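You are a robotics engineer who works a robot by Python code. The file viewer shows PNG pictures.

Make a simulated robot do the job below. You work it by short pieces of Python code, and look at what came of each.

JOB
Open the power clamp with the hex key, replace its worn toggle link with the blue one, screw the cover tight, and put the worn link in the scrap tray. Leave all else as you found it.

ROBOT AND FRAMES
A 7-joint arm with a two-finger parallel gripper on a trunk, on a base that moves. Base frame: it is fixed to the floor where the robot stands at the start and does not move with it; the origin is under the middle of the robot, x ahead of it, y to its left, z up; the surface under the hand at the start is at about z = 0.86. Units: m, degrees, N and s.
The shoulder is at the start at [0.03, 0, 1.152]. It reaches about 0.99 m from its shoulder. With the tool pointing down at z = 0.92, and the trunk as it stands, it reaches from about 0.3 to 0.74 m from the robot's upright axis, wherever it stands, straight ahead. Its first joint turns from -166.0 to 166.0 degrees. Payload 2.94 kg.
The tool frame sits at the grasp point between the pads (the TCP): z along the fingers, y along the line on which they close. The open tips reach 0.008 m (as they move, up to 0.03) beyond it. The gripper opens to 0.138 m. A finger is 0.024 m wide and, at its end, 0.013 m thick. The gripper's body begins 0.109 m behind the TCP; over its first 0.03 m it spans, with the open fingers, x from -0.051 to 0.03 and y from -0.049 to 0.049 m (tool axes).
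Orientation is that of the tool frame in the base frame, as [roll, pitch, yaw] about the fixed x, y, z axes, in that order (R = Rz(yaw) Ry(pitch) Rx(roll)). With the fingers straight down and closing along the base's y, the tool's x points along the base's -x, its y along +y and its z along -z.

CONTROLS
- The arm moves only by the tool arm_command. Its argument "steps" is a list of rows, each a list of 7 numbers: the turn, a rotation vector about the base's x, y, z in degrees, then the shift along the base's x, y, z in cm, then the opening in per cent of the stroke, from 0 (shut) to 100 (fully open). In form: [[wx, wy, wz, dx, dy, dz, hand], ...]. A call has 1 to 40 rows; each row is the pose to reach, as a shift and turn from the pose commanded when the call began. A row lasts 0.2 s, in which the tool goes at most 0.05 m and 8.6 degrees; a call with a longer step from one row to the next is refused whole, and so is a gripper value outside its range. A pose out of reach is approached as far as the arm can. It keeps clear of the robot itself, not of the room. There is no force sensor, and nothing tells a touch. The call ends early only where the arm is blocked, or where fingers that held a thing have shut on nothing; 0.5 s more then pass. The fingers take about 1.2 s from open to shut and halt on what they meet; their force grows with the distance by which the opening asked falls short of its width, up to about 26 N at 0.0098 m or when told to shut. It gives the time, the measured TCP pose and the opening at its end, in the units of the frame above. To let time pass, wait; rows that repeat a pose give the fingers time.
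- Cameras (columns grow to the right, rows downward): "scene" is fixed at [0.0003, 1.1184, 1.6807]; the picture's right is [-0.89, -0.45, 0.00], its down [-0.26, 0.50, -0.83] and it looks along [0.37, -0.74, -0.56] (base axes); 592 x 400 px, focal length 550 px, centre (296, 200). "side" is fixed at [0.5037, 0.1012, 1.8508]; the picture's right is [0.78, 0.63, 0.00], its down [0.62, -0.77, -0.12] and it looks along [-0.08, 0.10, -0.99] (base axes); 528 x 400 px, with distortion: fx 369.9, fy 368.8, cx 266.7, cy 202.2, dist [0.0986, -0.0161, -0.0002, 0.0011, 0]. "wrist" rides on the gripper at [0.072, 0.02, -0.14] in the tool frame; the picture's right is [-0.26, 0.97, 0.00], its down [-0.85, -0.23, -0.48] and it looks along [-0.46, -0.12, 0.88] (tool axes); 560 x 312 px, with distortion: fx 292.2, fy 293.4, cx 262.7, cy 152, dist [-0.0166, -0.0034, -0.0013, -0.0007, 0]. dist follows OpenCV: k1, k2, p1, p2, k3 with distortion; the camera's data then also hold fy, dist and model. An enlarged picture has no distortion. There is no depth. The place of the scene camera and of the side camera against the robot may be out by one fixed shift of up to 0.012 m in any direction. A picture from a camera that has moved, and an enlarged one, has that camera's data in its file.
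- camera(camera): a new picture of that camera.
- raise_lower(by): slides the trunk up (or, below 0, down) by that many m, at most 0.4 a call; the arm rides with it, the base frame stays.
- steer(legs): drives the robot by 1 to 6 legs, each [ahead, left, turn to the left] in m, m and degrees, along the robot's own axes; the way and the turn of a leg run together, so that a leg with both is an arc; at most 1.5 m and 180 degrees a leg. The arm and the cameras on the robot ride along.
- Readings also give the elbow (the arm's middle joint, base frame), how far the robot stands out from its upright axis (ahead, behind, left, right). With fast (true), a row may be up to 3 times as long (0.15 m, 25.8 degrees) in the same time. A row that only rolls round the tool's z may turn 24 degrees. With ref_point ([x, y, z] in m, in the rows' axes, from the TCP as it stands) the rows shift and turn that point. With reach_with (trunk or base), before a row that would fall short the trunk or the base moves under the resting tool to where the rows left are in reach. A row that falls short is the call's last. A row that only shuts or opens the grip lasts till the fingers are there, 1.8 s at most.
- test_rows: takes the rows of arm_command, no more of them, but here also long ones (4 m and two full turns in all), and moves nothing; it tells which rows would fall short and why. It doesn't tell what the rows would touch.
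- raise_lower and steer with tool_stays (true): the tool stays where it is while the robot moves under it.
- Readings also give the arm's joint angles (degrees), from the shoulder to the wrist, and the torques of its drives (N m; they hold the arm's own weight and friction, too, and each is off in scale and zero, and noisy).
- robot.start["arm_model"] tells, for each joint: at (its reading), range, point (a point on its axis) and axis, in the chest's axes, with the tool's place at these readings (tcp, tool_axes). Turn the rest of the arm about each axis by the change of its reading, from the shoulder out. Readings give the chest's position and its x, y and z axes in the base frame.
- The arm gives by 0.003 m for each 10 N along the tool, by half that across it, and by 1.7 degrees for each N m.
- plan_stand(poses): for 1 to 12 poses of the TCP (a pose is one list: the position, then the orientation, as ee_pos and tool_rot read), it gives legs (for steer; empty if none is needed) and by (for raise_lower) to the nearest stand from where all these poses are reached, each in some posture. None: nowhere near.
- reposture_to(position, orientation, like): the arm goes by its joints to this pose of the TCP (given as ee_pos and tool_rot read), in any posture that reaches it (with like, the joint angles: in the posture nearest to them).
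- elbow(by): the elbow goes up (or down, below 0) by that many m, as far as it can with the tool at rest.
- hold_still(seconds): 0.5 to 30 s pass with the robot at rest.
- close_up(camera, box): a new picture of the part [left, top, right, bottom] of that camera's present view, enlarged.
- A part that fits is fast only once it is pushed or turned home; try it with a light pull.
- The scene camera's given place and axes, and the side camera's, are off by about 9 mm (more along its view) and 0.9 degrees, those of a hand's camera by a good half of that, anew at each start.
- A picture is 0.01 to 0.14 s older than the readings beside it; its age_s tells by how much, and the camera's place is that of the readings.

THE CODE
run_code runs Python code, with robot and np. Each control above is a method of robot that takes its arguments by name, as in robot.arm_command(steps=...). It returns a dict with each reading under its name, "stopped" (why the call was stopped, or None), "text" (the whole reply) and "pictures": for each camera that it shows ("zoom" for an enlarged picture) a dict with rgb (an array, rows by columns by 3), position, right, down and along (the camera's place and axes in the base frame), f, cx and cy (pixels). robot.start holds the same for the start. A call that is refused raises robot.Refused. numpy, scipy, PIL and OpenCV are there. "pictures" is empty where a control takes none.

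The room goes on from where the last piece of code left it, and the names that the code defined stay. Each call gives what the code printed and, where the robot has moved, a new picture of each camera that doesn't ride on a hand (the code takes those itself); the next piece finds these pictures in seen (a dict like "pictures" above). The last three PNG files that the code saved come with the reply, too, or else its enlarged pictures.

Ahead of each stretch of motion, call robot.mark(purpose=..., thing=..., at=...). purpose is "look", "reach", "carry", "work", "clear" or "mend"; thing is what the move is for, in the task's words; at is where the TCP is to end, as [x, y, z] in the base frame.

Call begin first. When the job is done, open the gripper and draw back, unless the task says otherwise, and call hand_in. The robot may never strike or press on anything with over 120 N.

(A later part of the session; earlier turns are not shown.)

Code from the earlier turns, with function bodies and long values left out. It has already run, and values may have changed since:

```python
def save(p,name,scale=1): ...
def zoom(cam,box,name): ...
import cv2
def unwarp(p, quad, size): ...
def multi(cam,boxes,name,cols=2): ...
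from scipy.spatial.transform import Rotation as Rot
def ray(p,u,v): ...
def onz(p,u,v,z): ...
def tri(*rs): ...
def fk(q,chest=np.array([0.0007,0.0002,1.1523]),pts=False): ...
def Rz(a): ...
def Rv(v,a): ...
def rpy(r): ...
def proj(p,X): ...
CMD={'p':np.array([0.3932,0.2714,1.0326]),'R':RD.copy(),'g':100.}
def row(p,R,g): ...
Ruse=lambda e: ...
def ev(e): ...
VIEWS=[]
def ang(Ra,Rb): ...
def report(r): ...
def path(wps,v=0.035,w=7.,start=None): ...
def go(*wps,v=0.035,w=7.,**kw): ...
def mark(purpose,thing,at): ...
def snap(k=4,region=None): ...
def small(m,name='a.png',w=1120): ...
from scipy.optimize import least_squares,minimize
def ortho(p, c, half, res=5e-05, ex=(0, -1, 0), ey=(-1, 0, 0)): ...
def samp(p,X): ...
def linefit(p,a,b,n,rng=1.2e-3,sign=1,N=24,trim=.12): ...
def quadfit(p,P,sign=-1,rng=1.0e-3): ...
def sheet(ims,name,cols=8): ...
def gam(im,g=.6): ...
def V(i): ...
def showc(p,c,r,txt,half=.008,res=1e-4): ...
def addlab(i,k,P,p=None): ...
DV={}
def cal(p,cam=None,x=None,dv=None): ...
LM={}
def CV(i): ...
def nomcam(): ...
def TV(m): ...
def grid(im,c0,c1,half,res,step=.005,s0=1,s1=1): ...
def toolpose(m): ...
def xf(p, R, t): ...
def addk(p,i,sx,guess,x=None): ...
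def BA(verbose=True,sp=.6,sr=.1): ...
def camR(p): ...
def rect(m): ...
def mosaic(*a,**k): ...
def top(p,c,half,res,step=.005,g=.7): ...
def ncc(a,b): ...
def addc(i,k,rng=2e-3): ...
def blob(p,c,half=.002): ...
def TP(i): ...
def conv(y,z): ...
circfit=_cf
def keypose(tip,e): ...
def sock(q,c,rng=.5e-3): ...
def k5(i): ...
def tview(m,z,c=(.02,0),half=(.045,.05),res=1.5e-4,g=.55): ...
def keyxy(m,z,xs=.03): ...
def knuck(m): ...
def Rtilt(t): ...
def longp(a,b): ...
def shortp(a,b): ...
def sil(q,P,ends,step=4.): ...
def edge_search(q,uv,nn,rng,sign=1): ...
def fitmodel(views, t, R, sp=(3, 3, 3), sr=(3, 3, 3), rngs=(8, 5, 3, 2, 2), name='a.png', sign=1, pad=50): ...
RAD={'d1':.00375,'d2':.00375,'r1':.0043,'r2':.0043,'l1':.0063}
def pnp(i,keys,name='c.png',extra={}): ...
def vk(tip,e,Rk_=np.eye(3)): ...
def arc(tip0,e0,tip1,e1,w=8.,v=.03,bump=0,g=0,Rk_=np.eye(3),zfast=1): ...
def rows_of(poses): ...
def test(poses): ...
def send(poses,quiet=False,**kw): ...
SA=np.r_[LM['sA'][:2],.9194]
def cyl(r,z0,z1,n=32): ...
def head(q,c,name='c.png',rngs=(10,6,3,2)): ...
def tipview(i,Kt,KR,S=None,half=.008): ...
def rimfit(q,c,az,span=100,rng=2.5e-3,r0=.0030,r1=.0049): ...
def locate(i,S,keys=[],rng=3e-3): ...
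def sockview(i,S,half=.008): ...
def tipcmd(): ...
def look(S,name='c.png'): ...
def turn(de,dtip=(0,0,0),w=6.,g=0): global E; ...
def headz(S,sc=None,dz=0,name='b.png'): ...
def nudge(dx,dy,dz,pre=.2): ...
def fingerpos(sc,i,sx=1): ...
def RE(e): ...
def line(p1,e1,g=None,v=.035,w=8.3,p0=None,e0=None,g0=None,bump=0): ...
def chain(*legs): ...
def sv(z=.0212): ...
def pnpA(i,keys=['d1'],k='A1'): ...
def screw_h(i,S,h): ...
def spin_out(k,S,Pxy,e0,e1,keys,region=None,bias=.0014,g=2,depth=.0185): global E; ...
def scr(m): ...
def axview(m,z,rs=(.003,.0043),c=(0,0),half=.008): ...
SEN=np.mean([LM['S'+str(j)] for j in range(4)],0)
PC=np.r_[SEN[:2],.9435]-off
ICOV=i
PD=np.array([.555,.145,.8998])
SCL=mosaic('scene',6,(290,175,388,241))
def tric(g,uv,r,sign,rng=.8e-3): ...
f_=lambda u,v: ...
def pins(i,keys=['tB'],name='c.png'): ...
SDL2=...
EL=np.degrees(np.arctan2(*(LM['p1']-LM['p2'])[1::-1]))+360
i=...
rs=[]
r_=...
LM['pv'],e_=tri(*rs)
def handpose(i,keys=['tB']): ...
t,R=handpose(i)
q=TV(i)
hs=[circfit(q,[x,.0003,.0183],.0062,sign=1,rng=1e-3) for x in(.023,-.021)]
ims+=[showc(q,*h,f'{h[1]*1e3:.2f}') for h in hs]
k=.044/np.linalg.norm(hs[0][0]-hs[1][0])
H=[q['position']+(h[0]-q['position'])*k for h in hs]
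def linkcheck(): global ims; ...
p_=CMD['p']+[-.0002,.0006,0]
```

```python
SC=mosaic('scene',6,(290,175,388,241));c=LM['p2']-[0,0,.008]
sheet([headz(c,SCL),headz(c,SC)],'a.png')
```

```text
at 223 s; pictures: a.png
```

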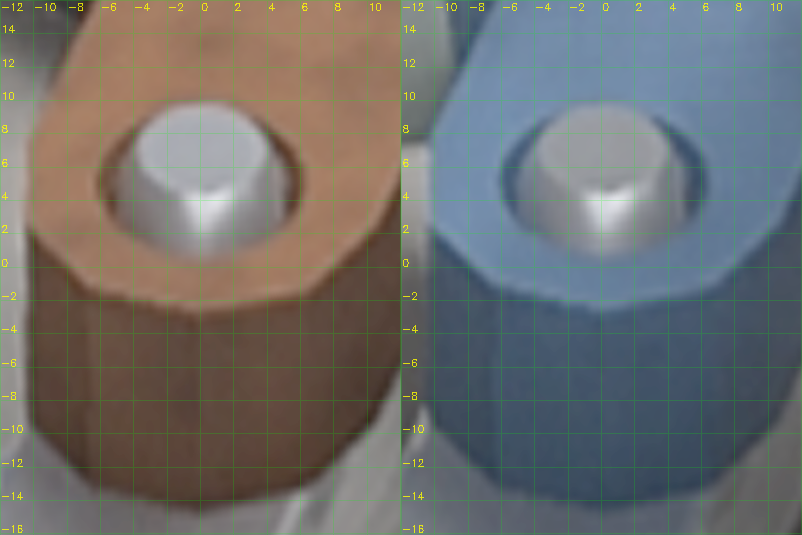

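```python
SD=mosaic('side',6,(250,205,338,285));q=cal(SD);sh=np.r_[(PD-PC)[:2],-.0453]
P=[LM['S'+str(j)]+sh for j in range(4)]
for rng in(2.5e-3,.7e-3): P=quadfit(q,P,rng=rng)
SEN2=np.mean(P,0);d=P[1]+P[2]-P[0]-P[3];EC=np.degrees(np.arctan2(d[1],d[0]))+270;print(SEN2,EC)
mark('clear','blue link',CMD['p']+[0,0,.03]);go((CMD['p']+[0,0,.002],None,None),quiet=True);go((None,None,19),quiet=True)
mark('reach','cover',[*SEN2[:2],.899])
ps=chain((CMD['p']+[0,0,.024],EL,19,dict(v=.008)),([.42,.073,.96],EL+12,24),([.545,.14,.952],356,50,dict(v=.025,bump=.008)),([*SEN2[:2],.925],EC,50,dict(v=.016)),([*SEN2[:2],.908],EC,50,dict(v=.009)))
if test(ps):
    r=send(ps);E=EC;m=snap(4,(100,0,400,220));i=len(VIEWS)-1;q=CV(i);P2=P
    for rng in(2.5e-3,.7e-3): P2=quadfit(q,P2,rng=rng)
    for j in range(4): LM['C'+str(j)]=P[j]
    t,R=pnp(i,[],None,{'C'+str(j):proj(q,P2[j]) for j in range(4)});print('sensor in tool',R.T@(SEN2-t)*1e3)
    SDL3=mosaic('side',6,(185,190,273,290));SCL3=mosaic('scene',6,(240,175,388,250))
    sheet([top(cal(SDL3),[.41,.06,.9023],(.07,.055),2.4e-4,.01),SCL3['rgb']],'a.png')
```

```text
[0.5551 0.1451 0.8855] 362.29971034385085
every row is in reach
t 227.6 pos [0.554  0.1465 0.9085] err mm [-1.12  1.36  0.5 ] rot err [-0.11  0.2   0.  ] open 0.0692 stopped None
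   q [24.1, 63.1, 64.6, 91.2, -61.1, 67.1, -127.3] tau [-0.84, -18.49, 8.31, -4.16, -0.03, -0.05, 0.18] chest [-0.0001, 0.0008, 1.1539]
view 70
pnp [-0.25  0.39 -0.42 -0.07  0.01 -0.13] max px 0.25  tool-cmd [-0.02  0.74  0.63]
sensor in tool [ 0.0497  0.6971 23.0879]
at 228 s; pictures: scene, side, a.png
```

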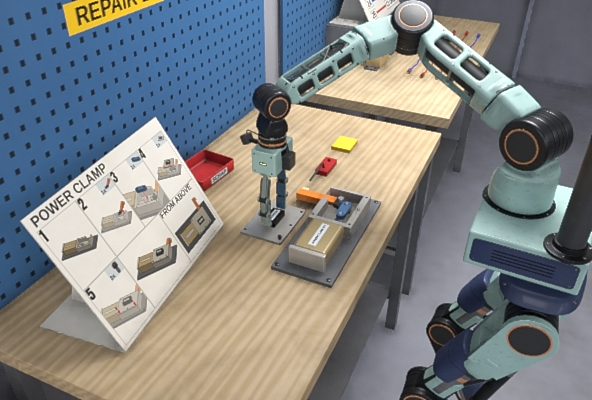

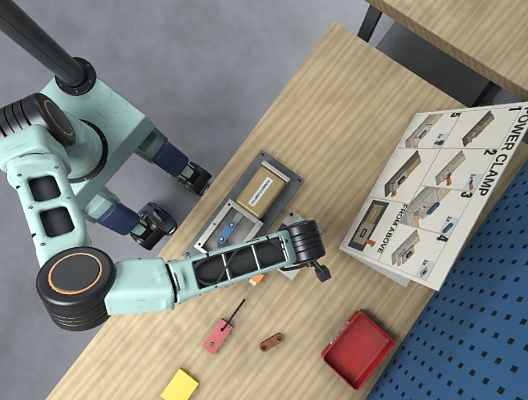

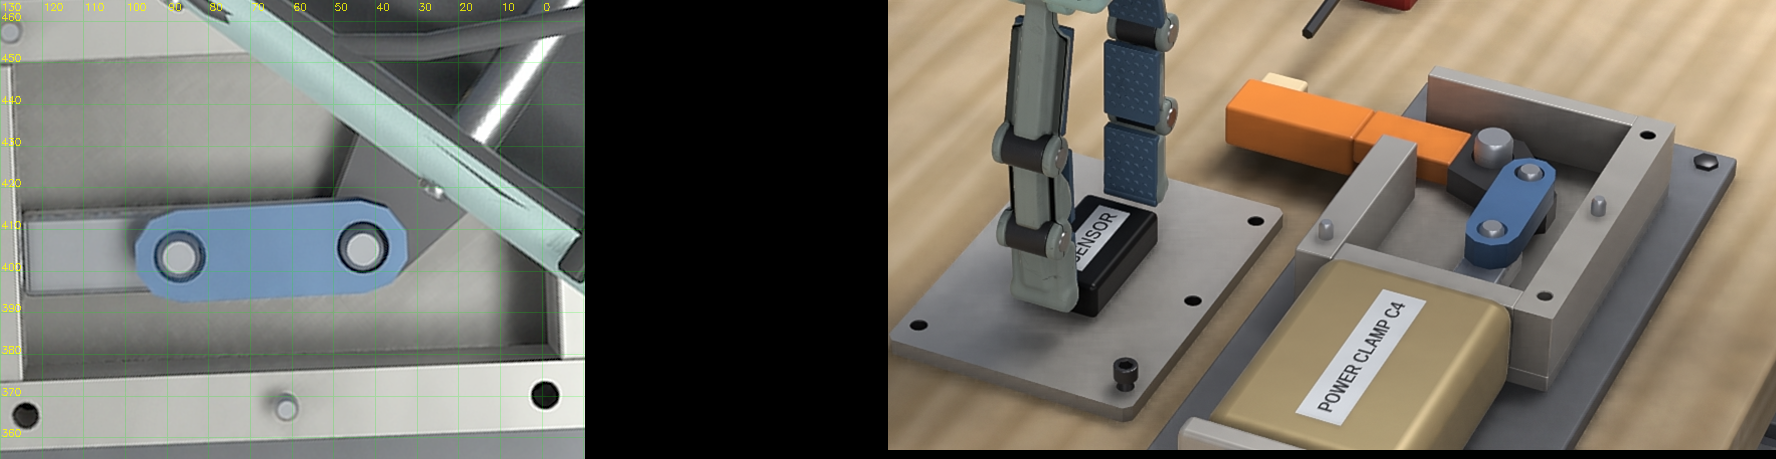

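```python
p_=CMD['p']+CMD['R']@[0,.0004,.0091];go((p_,None,None),v=.005,quiet=True);r=go((None,None,30))
ps=chain((p_+[0,0,.008],E,30,dict(v=.003)),(p_+[0,0,.058],E,30,dict(v=.014)),([.543,.138,.973],362.3,30,dict(v=.012)),([.425,.07,.973],362.3,30,dict(v=.02)),([*SEN[:2],.964],362.3,30,dict(v=.008)),([*SEN[:2],.955],362.3,30,dict(v=.004)))
if test(ps):
    mark('carry','cover',[*SEN[:2],.9445]);r=send(ps);E=362.3
def covercheck(zc=.0313):
    m=snap();i=len(VIEWS)-1;DV.pop(i,None);q=CV(i);ims=[]
    c=bolt(q,LM['bolt'],ims);t,R=pnp(i,['P'],None,{'bolt':proj(q,c)});q=TV(i);Hs=[]
    for k in('d1','d2'):
        c,r_=circfit(q,TCOV[k],.00375,rng=1.5e-3,fixr=True);ims.append(showc(q,c,r_,k));Hs.append(c)
    s=np.linalg.norm(LM['d1']-LM['d2'])/np.linalg.norm(Hs[0]-Hs[1]);Hs=[q['position']+(h-q['position'])*s for h in Hs]
    for k,h in zip(('d1','d2'),Hs): print(k,'in tool',h*1e3,'hole - dowel',(t+R@h-LM[k])*1e3)
    SC=mosaic('scene',6,(290,170,388,236));sheet(ims,'c.png');sheet([SC['rgb'],headz(SA,SC),cv2.resize(m['rgb'][:1000,:1800],None,fx=.32,fy=.32)],'a.png')
t61,R61=TP(ICOV);TCOV={k:R61.T@(LM[k]-t61) for k in('d1','d2')}
q=CV(ICOV);X,e_=tri(ray(q,1620,604),ray(CV(1),683,82));print(X,e_);LM['bolt']=onz(q,1620,604,X[2]);BT=ortho(q,LM['bolt'],.016,1e-4)
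def bolt(q,c,ims):
    im=ortho(q,c,.02,1e-4);s=cv2.matchTemplate(im,BT,cv2.TM_CCOEFF_NORMED);_,mx,_,(u,v)=cv2.minMaxLoc(cv2.resize(s,None,fx=5,fy=5,interpolation=cv2.INTER_CUBIC));u,v=(u-2)/5-40,(v-2)/5-40
    c=c+np.array([-v,-u,0])*1e-4;ims.append(showc(q,c,.006,f'{mx:.2f}'));return c
covercheck()
```

```text
t 229.1 pos [0.5542 0.1451 0.9008] err mm [-0.93  0.36  1.9 ] rot err [-0.1  0.1  0. ] open 0.06 stopped None
   q [24.3, 64.5, 64.8, 91.3, -62.6, 66.9, -126.8] tau [-0.47, -18.08, 7.63, -4.14, -0.06, 0.16, 0.14] chest [-0.0002, 0.0008, 1.1545]
every row is in reach
t 233.7 pos [0.4144 0.0636 0.9543] err mm [ 0.01 -0.06 -0.7 ] rot err [-0.11  0.2   0.  ] open 0.06 stopped None
   q [50.4, 48.5, 77.7, 123.5, -57.6, 60.3, -122.8] tau [-1.11, -12.01, 7.78, -5.21, -0.02, 0.02, 0.15] chest [0.0002, 0.0002, 1.1523]
[ 0.3574 -0.0423  0.8709] [np.float64(0.25), np.float64(0.25)]
view 71
pnp [-0.03  0.31 -0.06 -0.13 -0.09 -0.17] max px 0.37  tool-cmd [ 0.03  0.12 -0.97]
d1 in tool [-46.4198  -0.0898  31.9699] hole - dowel [-0.4295  0.038   8.755 ]
d2 in tool [ 45.8156 -62.0937  31.5544] hole - dowel [-0.4161  0.0197  8.5739]
at 234 s; pictures: scene, side, c.png, a.png
```

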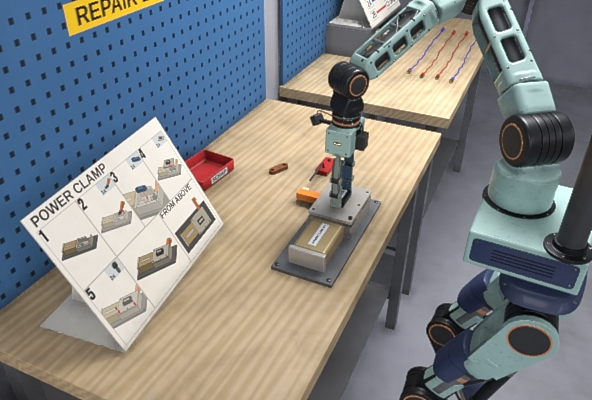

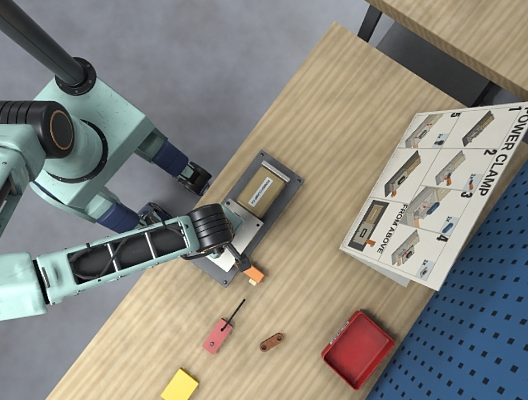

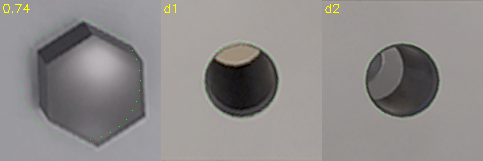

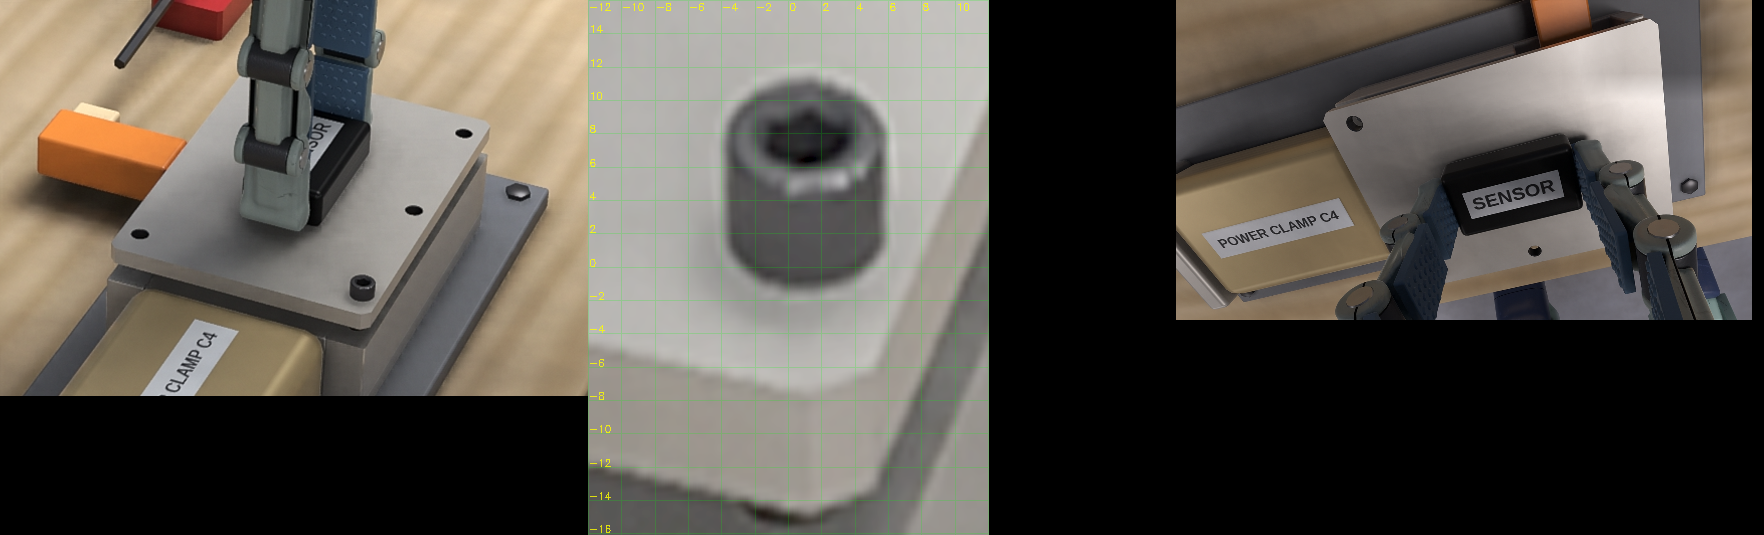

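```python
p_=CMD['p']+[.0004,0,0]
r=go((p_-[0,0,.001],None,None),(p_-[0,0,.0115],None,None),v=.0018)
covercheck()
```

```text
t 235.5 pos [0.4156 0.0635 0.9475] err mm [ 0.81 -0.16  4.  ] rot err [0.48 0.52 0.1 ] open 0.06 stopped None
   q [50.1, 49.4, 76.6, 123.3, -58.1, 59.6, -123.1] tau [-1.28, -9.59, 4.6, -2.88, -0.45, -0.52, 0.19] chest [-0.0003, 0.0001, 1.1531]
view 72
pnp [-0.98  0.51  0.94 -0.2  -0.18  0.12] max px 0.6  tool-cmd [ 0.81 -0.58  4.79]
d1 in tool [-46.2692  -0.2568  31.1495] hole - dowel [ 0.8378 -0.2632  3.9147]
d2 in tool [ 45.3431 -63.1777  30.736 ] hole - dowel [0.0664 0.7756 4.2067]
at 236 s; pictures: scene, side, c.png, a.png
```

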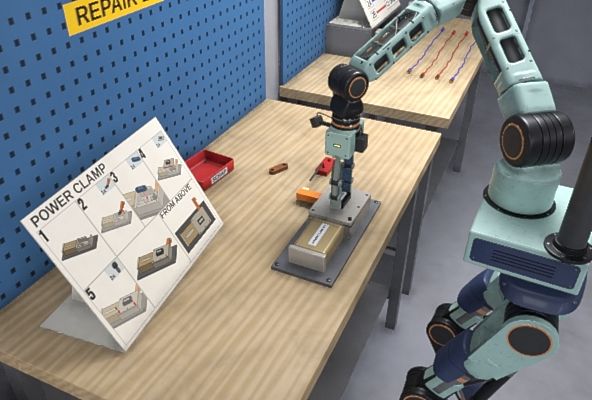

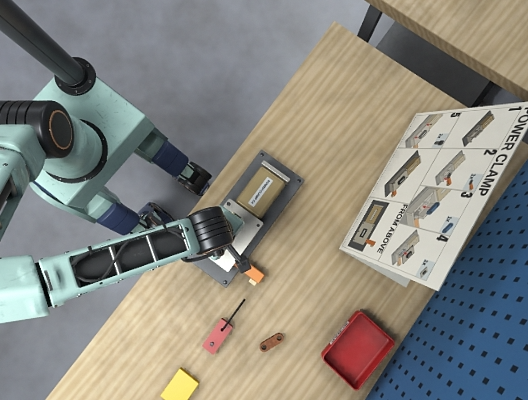

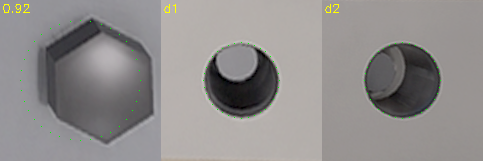

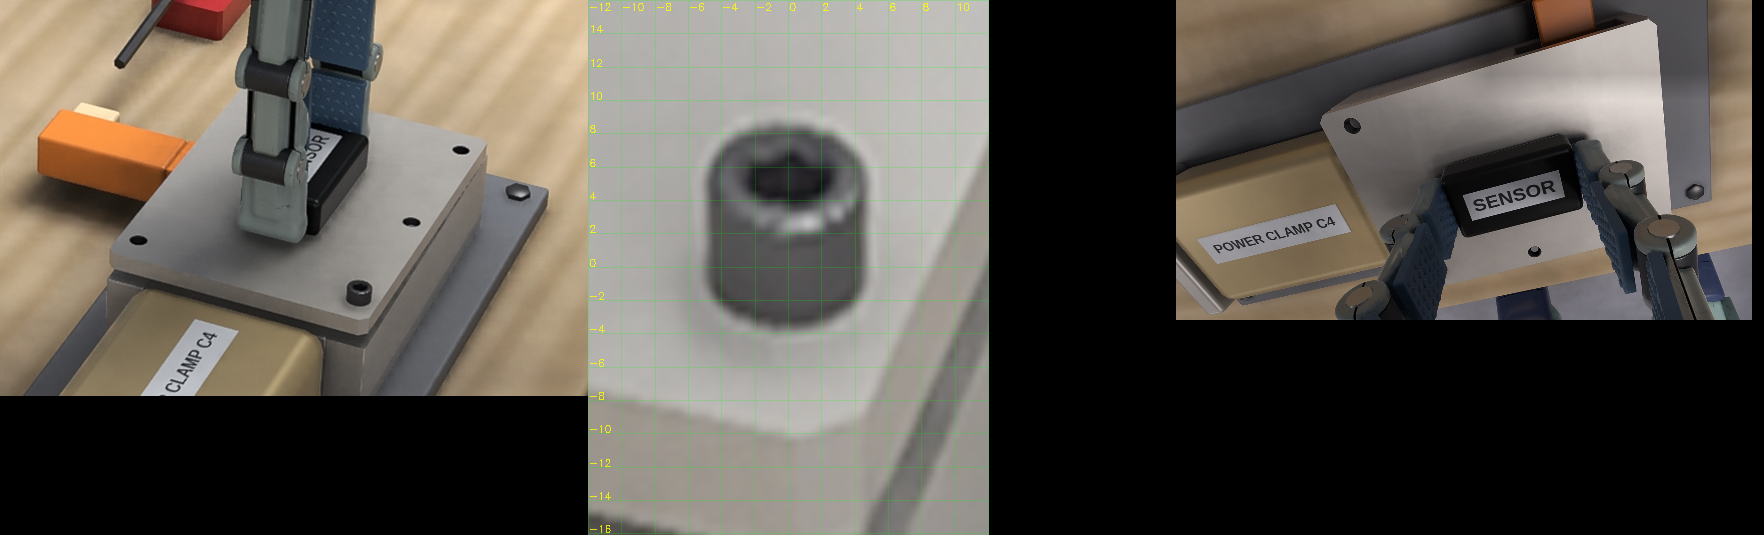

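```python
mark('mend','cover',[*SEN[:2],.9445])
p_=CMD['p'].copy()
r=go((p_+[0,0,.006],None,None),(p_+[-.0003,-.0008,.0075],None,None),v=.003)
covercheck()
```

```text
t 236.4 pos [0.4148 0.0643 0.9515] err mm [0.31 1.44 0.5 ] rot err [-0.11  0.3   0.  ] open 0.06 stopped None
   q [50.0, 48.7, 76.9, 123.5, -58.0, 59.8, -122.7] tau [-0.52, -11.75, 7.74, -5.56, 0.07, 0.14, 0.09] chest [-0.0007, 0.0005, 1.1531]
view 73
pnp [-1.38  1.99 -1.39 -0.04 -0.08 -0.11] max px 0.38  tool-cmd [ 0.24  0.67 -1.71]
d1 in tool [-46.2736  -0.2683  31.1181] hole - dowel [0.027  0.1006 4.8575]
d2 in tool [ 45.3491 -63.174   30.7047] hole - dowel [-0.5438  0.8725  4.8428]
at 236 s; pictures: scene, side, c.png, a.png
```

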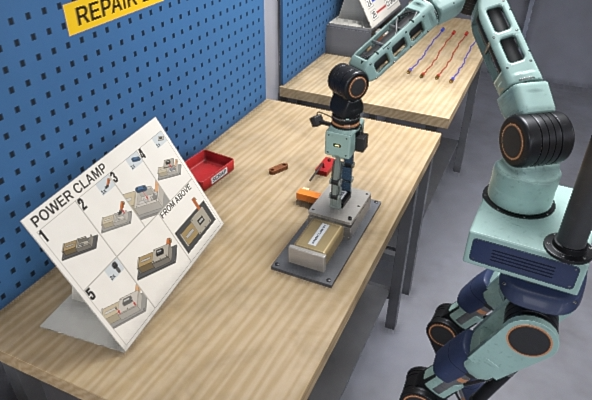

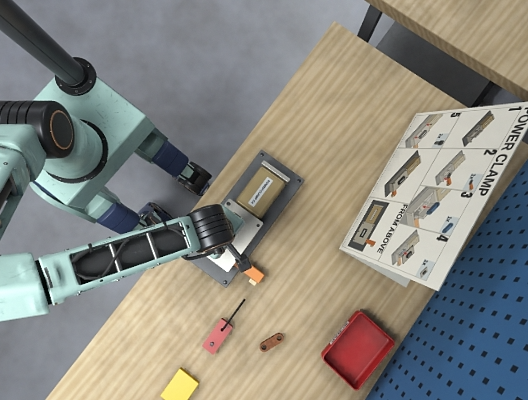

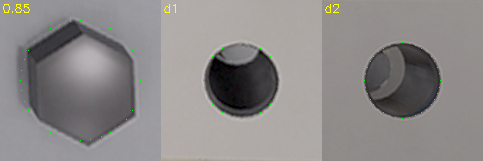

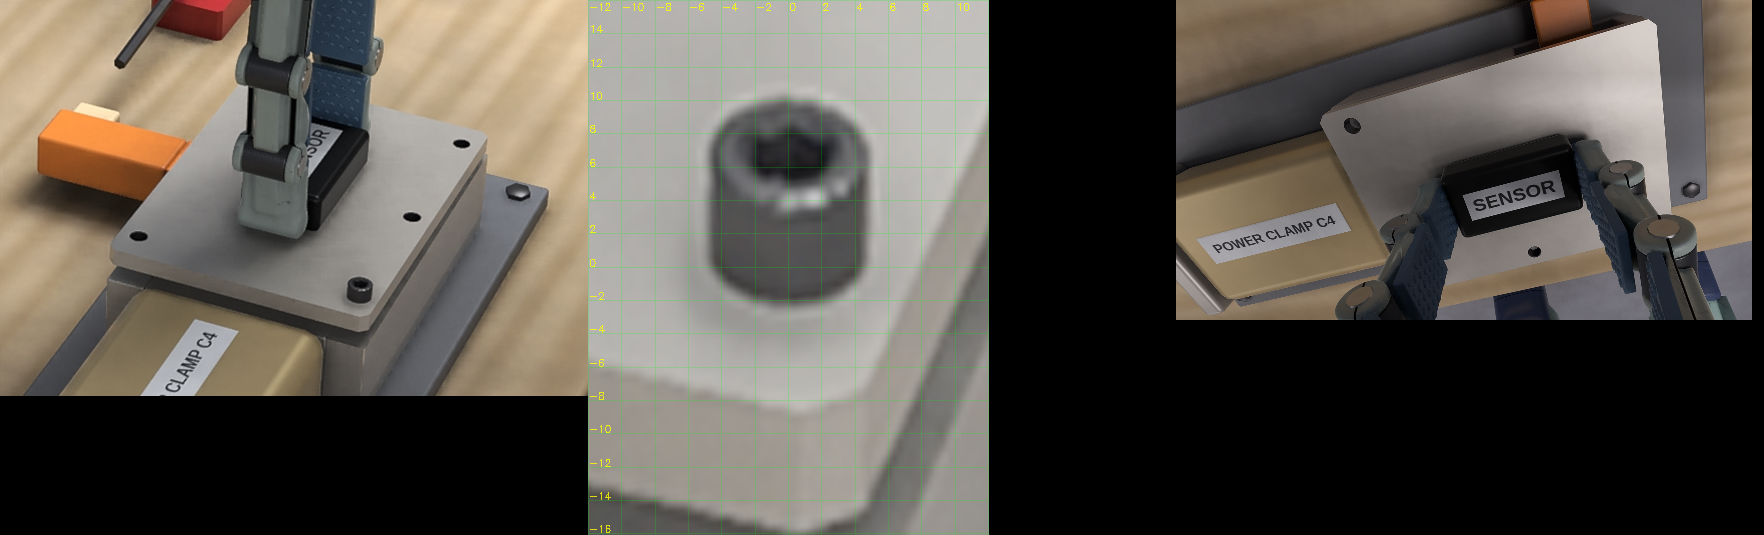

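```python
def coverpose(i,SC):
    x=np.array([0,0,5.,0,0,0]) if 'CX' not in globals() else CX.copy();c0=np.r_[SEN[:2],.9135]
    T=lambda x,X:c0+x[:3]*1e-3+Rot.from_rotvec(np.radians(x[3:])).apply(X-c0)
    qw,qc=CV(i),cal(SC)
    for it in range(2):
        ob=[];ims=[]
        P=[T(x,LM['S'+str(j)]) for j in range(4)]
        for rng in(2.5e-3,.7e-3): P=quadfit(qw,[np.r_[p[:2],np.mean(P,0)[2]] for p in P],rng=rng)
        ob+=[(qw,LM['S'+str(j)],proj(qw,P[j])) for j in range(4)]
        for q,ks in((qw,('d1','d2')),(qc,('d1','d2','oB'))):
            for k in ks:
                c,r_=circfit(q,T(x,LM[k]),RAD[k],rng=(4e-3 if it==0 else 1e-3),fixr=True);ob.append((q,LM[k],proj(q,c)));ims.append(showc(q,c,r_,k))
        s=least_squares(lambda x:np.concatenate([proj(q,T(x,X))-u for q,X,u in ob]),x);x=s.x
    sheet(ims,'c.png');print('cover offset mm/deg',np.round(x,2),'max px',np.abs(s.fun).max().round(2))
    for k in('d1','d2'): X=LM[k]-[0,0,.007];print(k,np.round((T(x,X)-X)*1e3,2))
    return x
i=len(VIEWS)-1;SC=mosaic('scene',6,(290,170,388,236));CX=coverpose(i,SC)
sheet([top(CV('side'),[.41,.137,.911],(.012,.06),1.5e-4,.005),top(cal(SDL2),[.41,.137,.9065],(.012,.06),1.5e-4,.005),top(CV(54),[.41,.137,.912],(.012,.06),1.5e-4,.005),top(CV(63),[.41,.137,.9065],(.012,.06),1.5e-4,.005)],'a.png')
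```

```text
cover offset mm/deg [ 0.05 -0.    5.07  1.59  0.02  0.05] max px 1.46
d1 [0.05 0.15 5.03]
d2 [-0.01  0.21  6.83]
at 236 s; pictures: c.png, a.png
```

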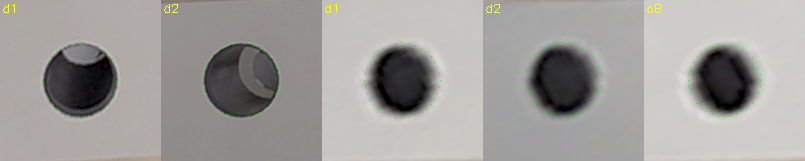

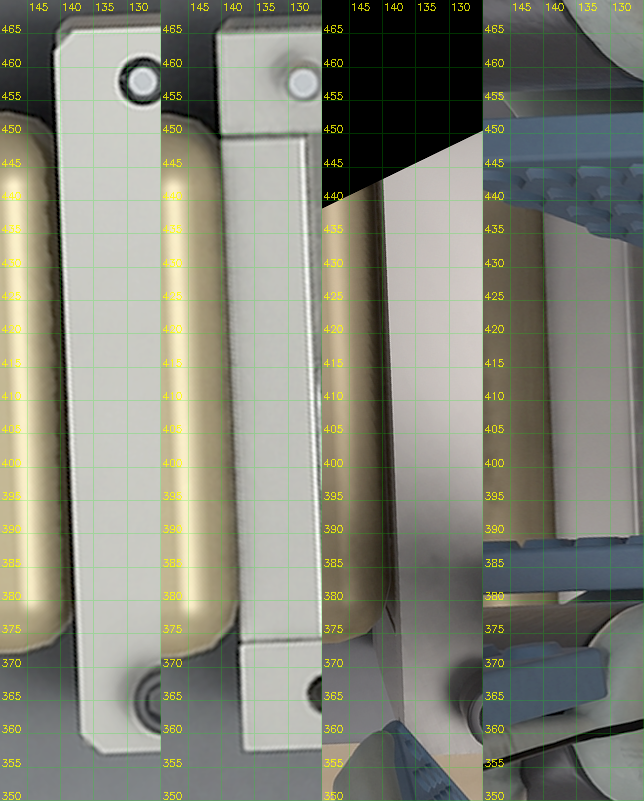

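```python
piv=np.array([.412,.139,.9135]);D=Rv([1,0,0],-1.6)
r=go((piv+D@(CMD['p']-piv)+[0,-.0007,0],D@CMD['R'],None),w=.8)
covercheck();i=len(VIEWS)-1;SC=mosaic('scene',6,(290,170,388,236));CX=np.array([0,-.5,7,0,0,0]);CX=coverpose(i,SC)
```

```text
t 237.2 pos [0.4137 0.0633 0.9519] err mm [-0.79  0.06 -1.21] rot err [ 0.2   0.04 -0.1 ] open 0.06 stopped None
   q [49.0, 47.9, 76.6, 123.4, -58.0, 60.5, -121.9] tau [-0.59, -11.52, 7.9, -5.86, 0.05, 0.21, 0.11] chest [-0.0007, 0.0005, 1.1531]
view 74
pnp [-0.66  1.45 -0.29 -0.09 -0.13 -0.01] max px 0.34  tool-cmd [ 0.27 -0.62 -1.22]
d1 in tool [-46.2718  -0.2666  31.1171] hole - dowel [ 0.1375 -1.6064  7.3914]
d2 in tool [ 45.3503 -63.1733  30.7037] hole - dowel [-0.3872 -0.9117  5.846 ]
cover offset mm/deg [-0.1  -1.62  7.16  0.28 -0.12 -0.06] max px 0.3
d1 [-0.09 -1.54  7.05]
d2 [-0.02 -1.64  7.56]
at 237 s; pictures: scene, side, a.png, c.png
```

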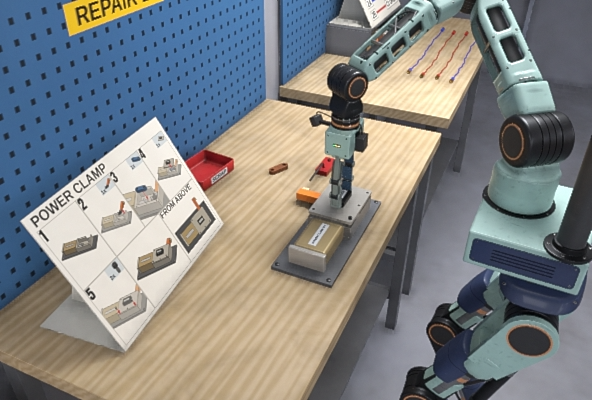

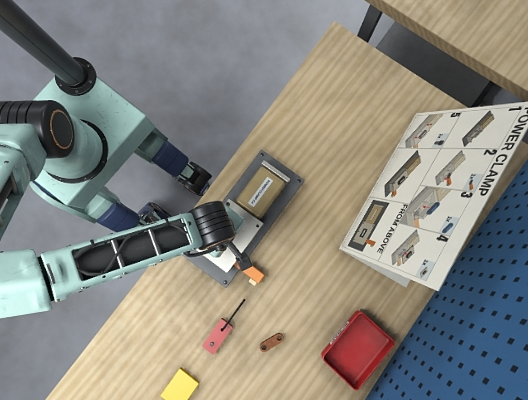

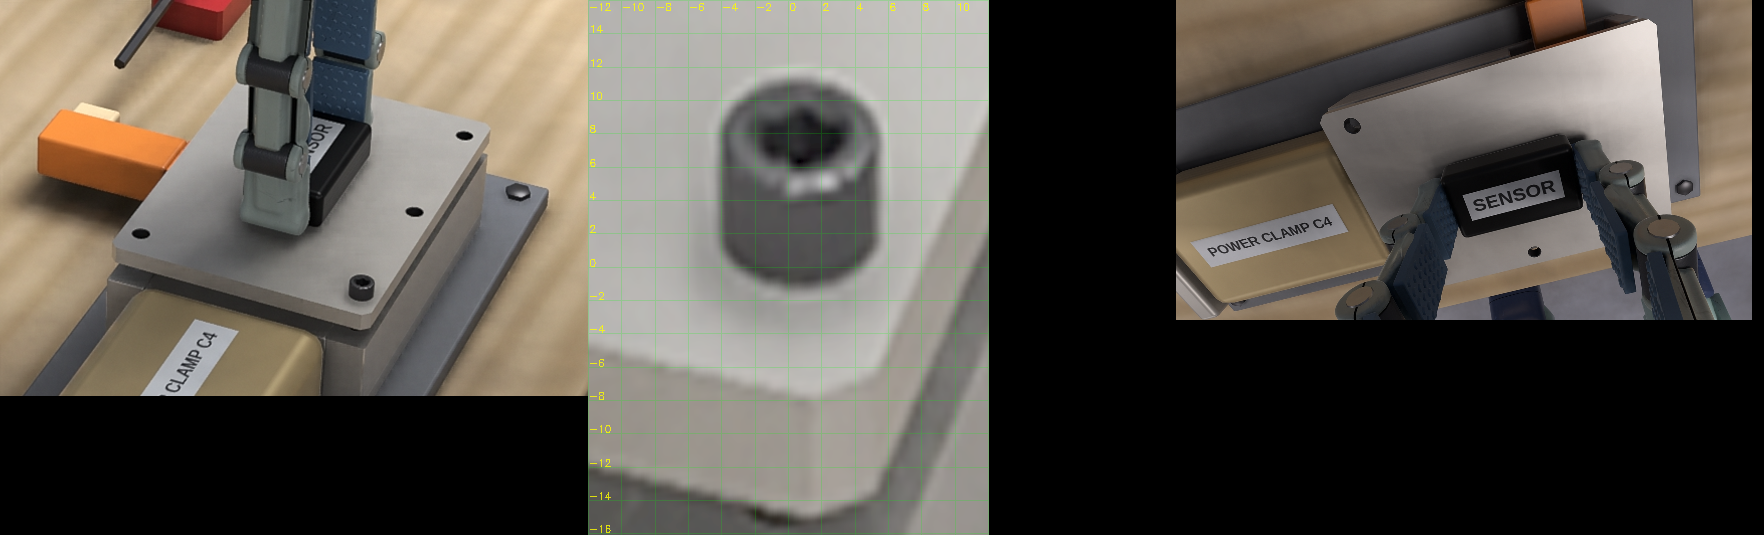

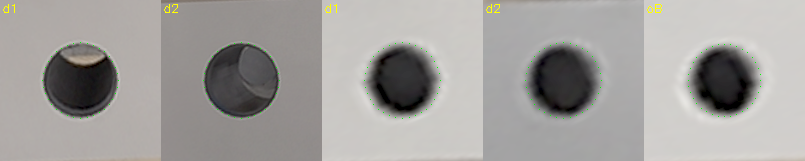

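```python
mark('carry','cover',[*SEN[:2],.9445])
p_=CMD['p'].copy();r=go((p_+[0,.0006,-.0005],None,None),(p_+[0,.0008,-.0032],None,None),v=.001)
covercheck();i=len(VIEWS)-1;SC=mosaic('scene',6,(290,170,388,236));CX=np.array([0,-.7,4.5,0,0,0]);CX=coverpose(i,SC)
```

```text
t 238.1 pos [0.4134 0.0646 0.9499] err mm [-1.09  0.56 -0.01] rot err [ 0.29  0.15 -0.1 ] open 0.06 stopped None
   q [48.8, 48.1, 76.3, 123.4, -58.2, 60.3, -121.8] tau [-0.32, -11.39, 7.0, -5.55, -0.21, 0.43, 0.08] chest [-0.0007, 0.0006, 1.1532]
view 75
pnp [-0.42  0.7  -1.09 -0.22 -0.14 -0.  ] max px 0.36  tool-cmd [ 0.27 -0.31 -0.08]
d1 in tool [-46.2751  -0.2726  31.119 ] hole - dowel [ 0.0674 -0.4154  5.4214]
d2 in tool [ 45.3507 -63.1738  30.7055] hole - dowel [-0.444   0.2603  3.8272]
cover offset mm/deg [-0.15 -0.45  5.13  0.41  0.01 -0.08] max px 0.51
d1 [-0.15 -0.34  5.13]
d2 [-0.06 -0.46  5.58]
at 238 s; pictures: scene, side, a.png, c.png
```

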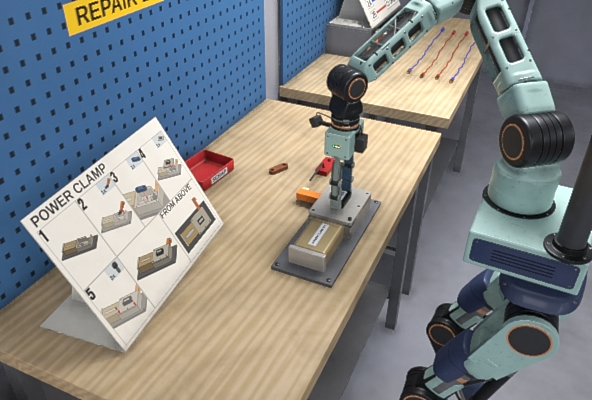

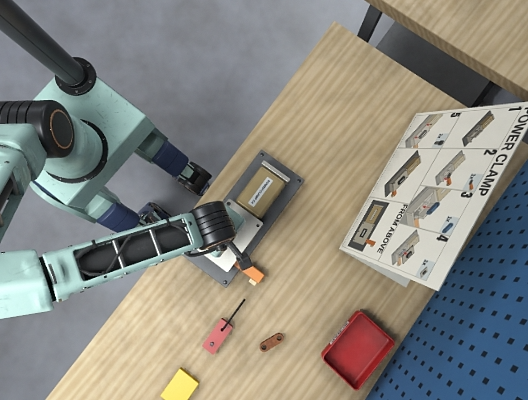

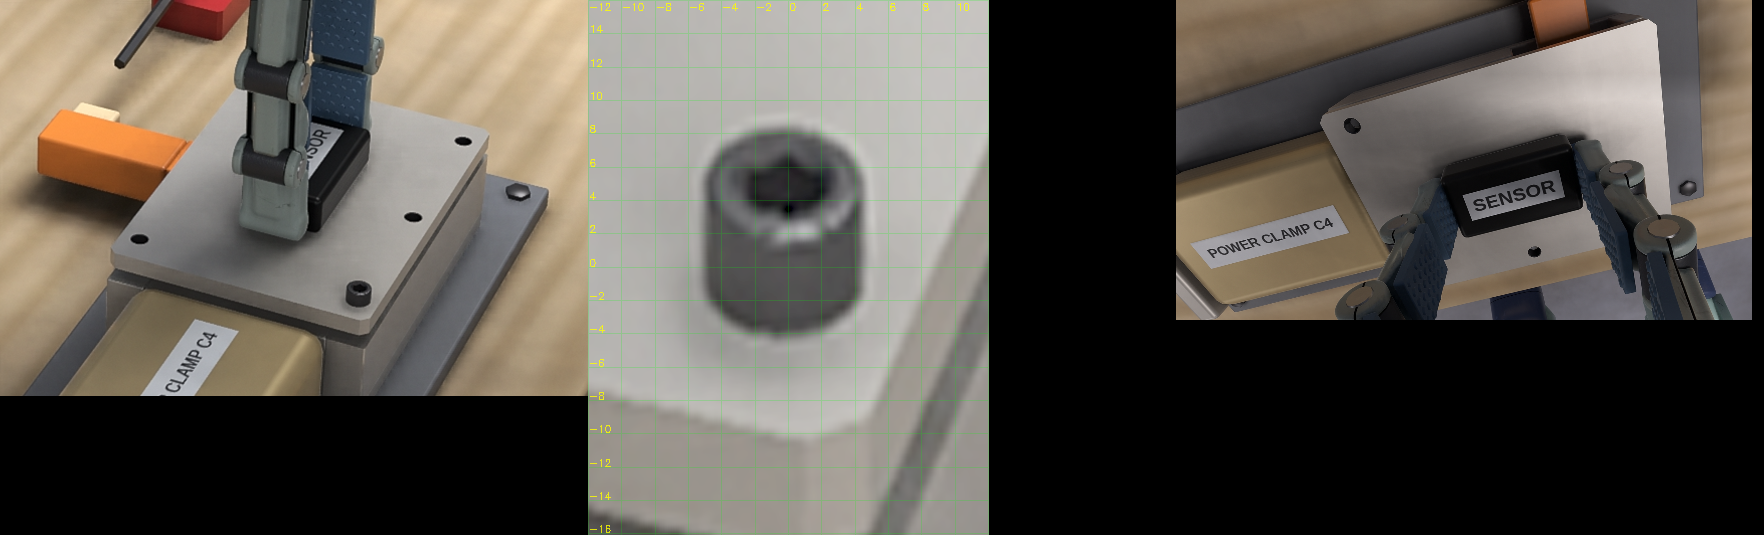

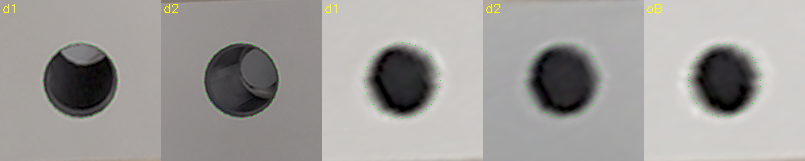

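```python
p_=CMD['p'].copy();r=go((p_+[0,-.0001,-.002],None,None),v=.001)
covercheck();i=len(VIEWS)-1;SC=mosaic('scene',6,(290,170,388,236));CX=np.array([0,-.4,4.,0,0,0]);CX=coverpose(i,SC)
```

```text
t 238.9 pos [0.4134 0.0633 0.9472] err mm [-1.09 -0.64 -0.71] rot err [ 0.1   0.04 -0.1 ] open 0.06 stopped None
   q [48.5, 48.2, 75.9, 123.5, -58.6, 60.0, -121.5] tau [-0.8, -11.7, 7.37, -5.29, -0.17, 0.26, 0.16] chest [-0.0007, 0.0006, 1.1531]
view 76
pnp [-0.41  1.1  -0.57 -0.13 -0.11 -0.12] max px 0.34  tool-cmd [ 0.3   0.04 -0.29]
d1 in tool [-46.2695  -0.2711  31.1261] hole - dowel [ 0.1768 -0.3125  3.1038]
d2 in tool [ 45.3527 -63.1776  30.7126] hole - dowel [-0.468   0.5437  1.5946]
cover offset mm/deg [-0.04 -0.26  2.92  0.31 -0.12  0.04] max px 0.47
d1 [-0.03 -0.25  2.82]
d2 [-0.08 -0.19  3.35]
at 239 s; pictures: scene, side, a.png, c.png
```

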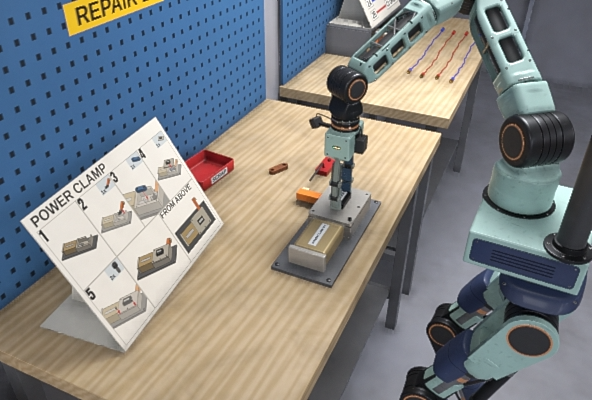

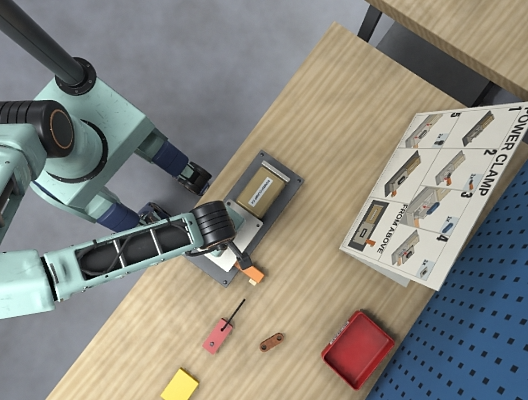

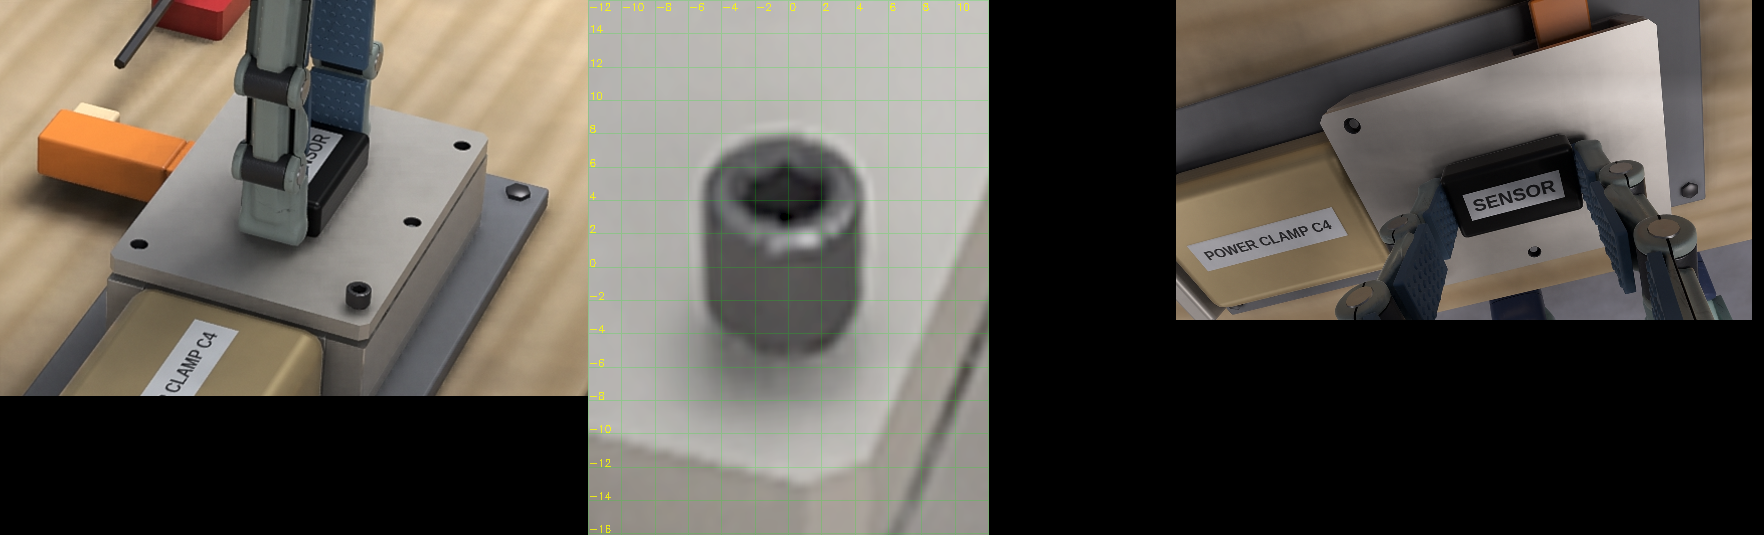

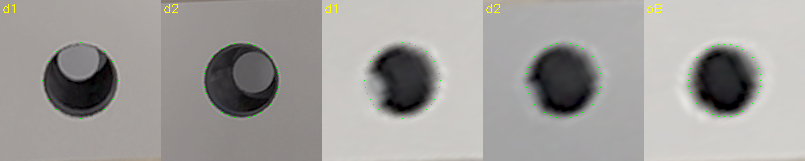

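```python
p_=CMD['p'].copy();D=Rv([1,0,0],-.3);piv=np.r_[SEN[:2],.91]
r=go((piv+D@(p_-piv)+[0,.0002,-.0048],D@CMD['R'],None),v=.0016)
covercheck();i=len(VIEWS)-1;SC=mosaic('scene',6,(290,170,388,236));CX=np.zeros(6);CX=coverpose(i,SC)
```

```text
t 239.8 pos [0.4158 0.0638 0.9449] err mm [ 1.31 -0.54  1.79] rot err [0.09 0.13 0.  ] open 0.06 stopped None
   q [47.8, 48.4, 75.3, 123.4, -59.0, 60.0, -121.1] tau [-1.52, -10.38, 6.35, -4.35, 0.0, -0.04, 0.17] chest [-0.001, 0.0004, 1.1533]
view 77
pnp [-0.74  1.44  0.32 -0.1  -0.11 -0.13] max px 0.46  tool-cmd [ 0.62 -0.1   1.6 ]
d1 in tool [-46.3195  -0.2788  31.0455] hole - dowel [ 0.4119 -0.2083  0.3436]
d2 in tool [ 45.3624 -63.0983  30.6322] hole - dowel [-0.1959  0.5885 -1.5756]
cover offset mm/deg [ 0.19 -0.14 -0.01  0.06  0.08  0.05] max px 0.4
d1 [ 0.19 -0.18  0.06]
d2 [ 0.12 -0.09 -0.  ]
at 240 s; pictures: scene, side, a.png, c.png
```

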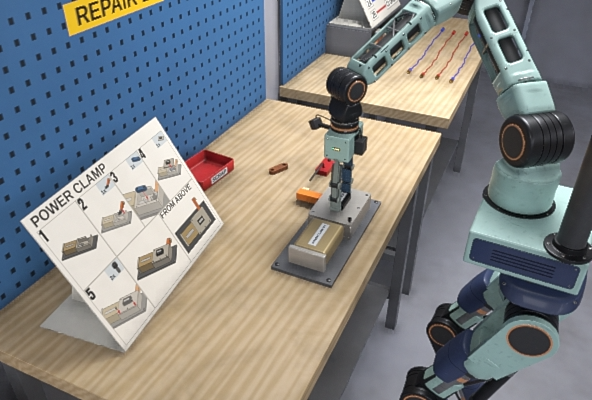

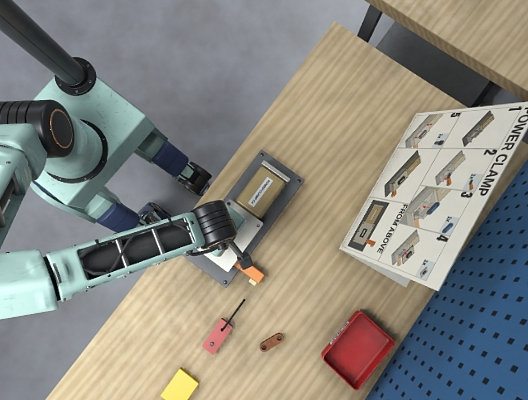

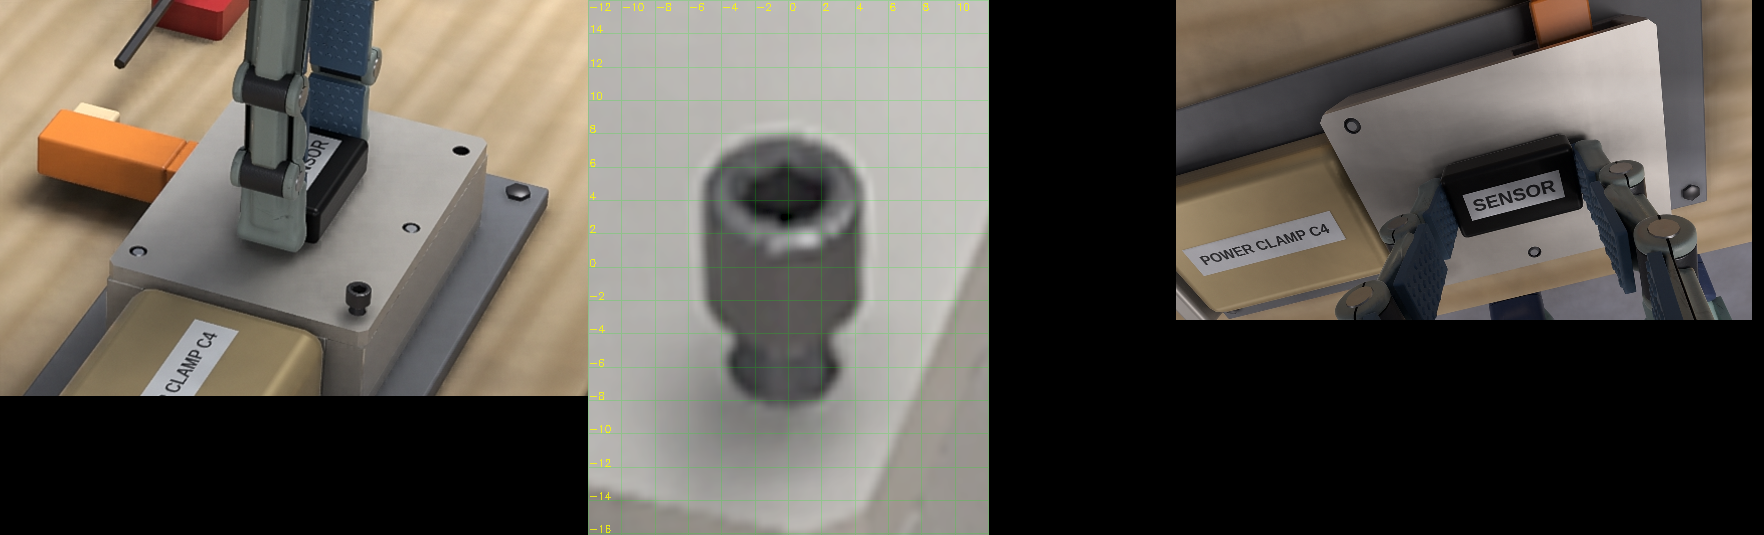

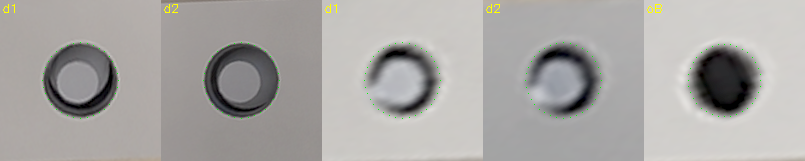

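```python
mark('clear','cover',CMD['p']+[0,0,.025]);go((CMD['p']+[0,0,.0015],None,None),quiet=True);go((None,None,49),quiet=True)
mark('reach','second cover screw',[*SA[:2],.9425])
ps=chain((CMD['p']+[0,0,.022],362.3,49,dict(v=.011)),([.372,.116,.966],379,16,dict(v=.018)),([*SA[:2],.958],381,14),([*SA[:2],.9535],381,14))
if test(ps):
    r=send(ps);E=381;m=snap(4,(210,40,490,200));i=len(VIEWS)-1
    c0=np.r_[SEN[:2],.9135];LM0=dict(LM)
    SD=mosaic('side',6,(185,190,273,290))
    for k in('S0','S1','S2','S3','d1','d2','oB'): LM[k]=LM0[k]+np.r_[CX[:2],0]*1e-3
    t,R=pnp(i,['S','d1','oB'],None);c=rimfit(CV(i),SA+[0,0,.0049],0,span=176);print('head - axis',(c-SA)*1e3,'in tool',R.T@(c-t)*1e3)
    sheet([sockview(i,c)],'a.png')
```

```text
every row is in reach
t 242.8 pos [0.3652 0.1237 0.9537] err mm [-0.7  -0.22  0.2 ] rot err [ 0.13 -0.06  0.2 ] open 0.0191 stopped None
   q [44.3, 48.4, 81.8, 129.7, -59.3, 59.5, -127.3] tau [-0.27, -9.49, 6.98, -4.56, 0.01, -0.07, 0.13] chest [-0.0008, 0.0004, 1.1526]
view 78
pnp [-0.73  0.27 -0.38  0.04 -0.24 -0.03] max px 0.41  tool-cmd [ 0.25  0.32 -0.43]
head - axis [0.509  0.4491 4.9   ] in tool [ 0.1434 -0.0321 28.767 ]
at 243 s; pictures: scene, side, a.png
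```

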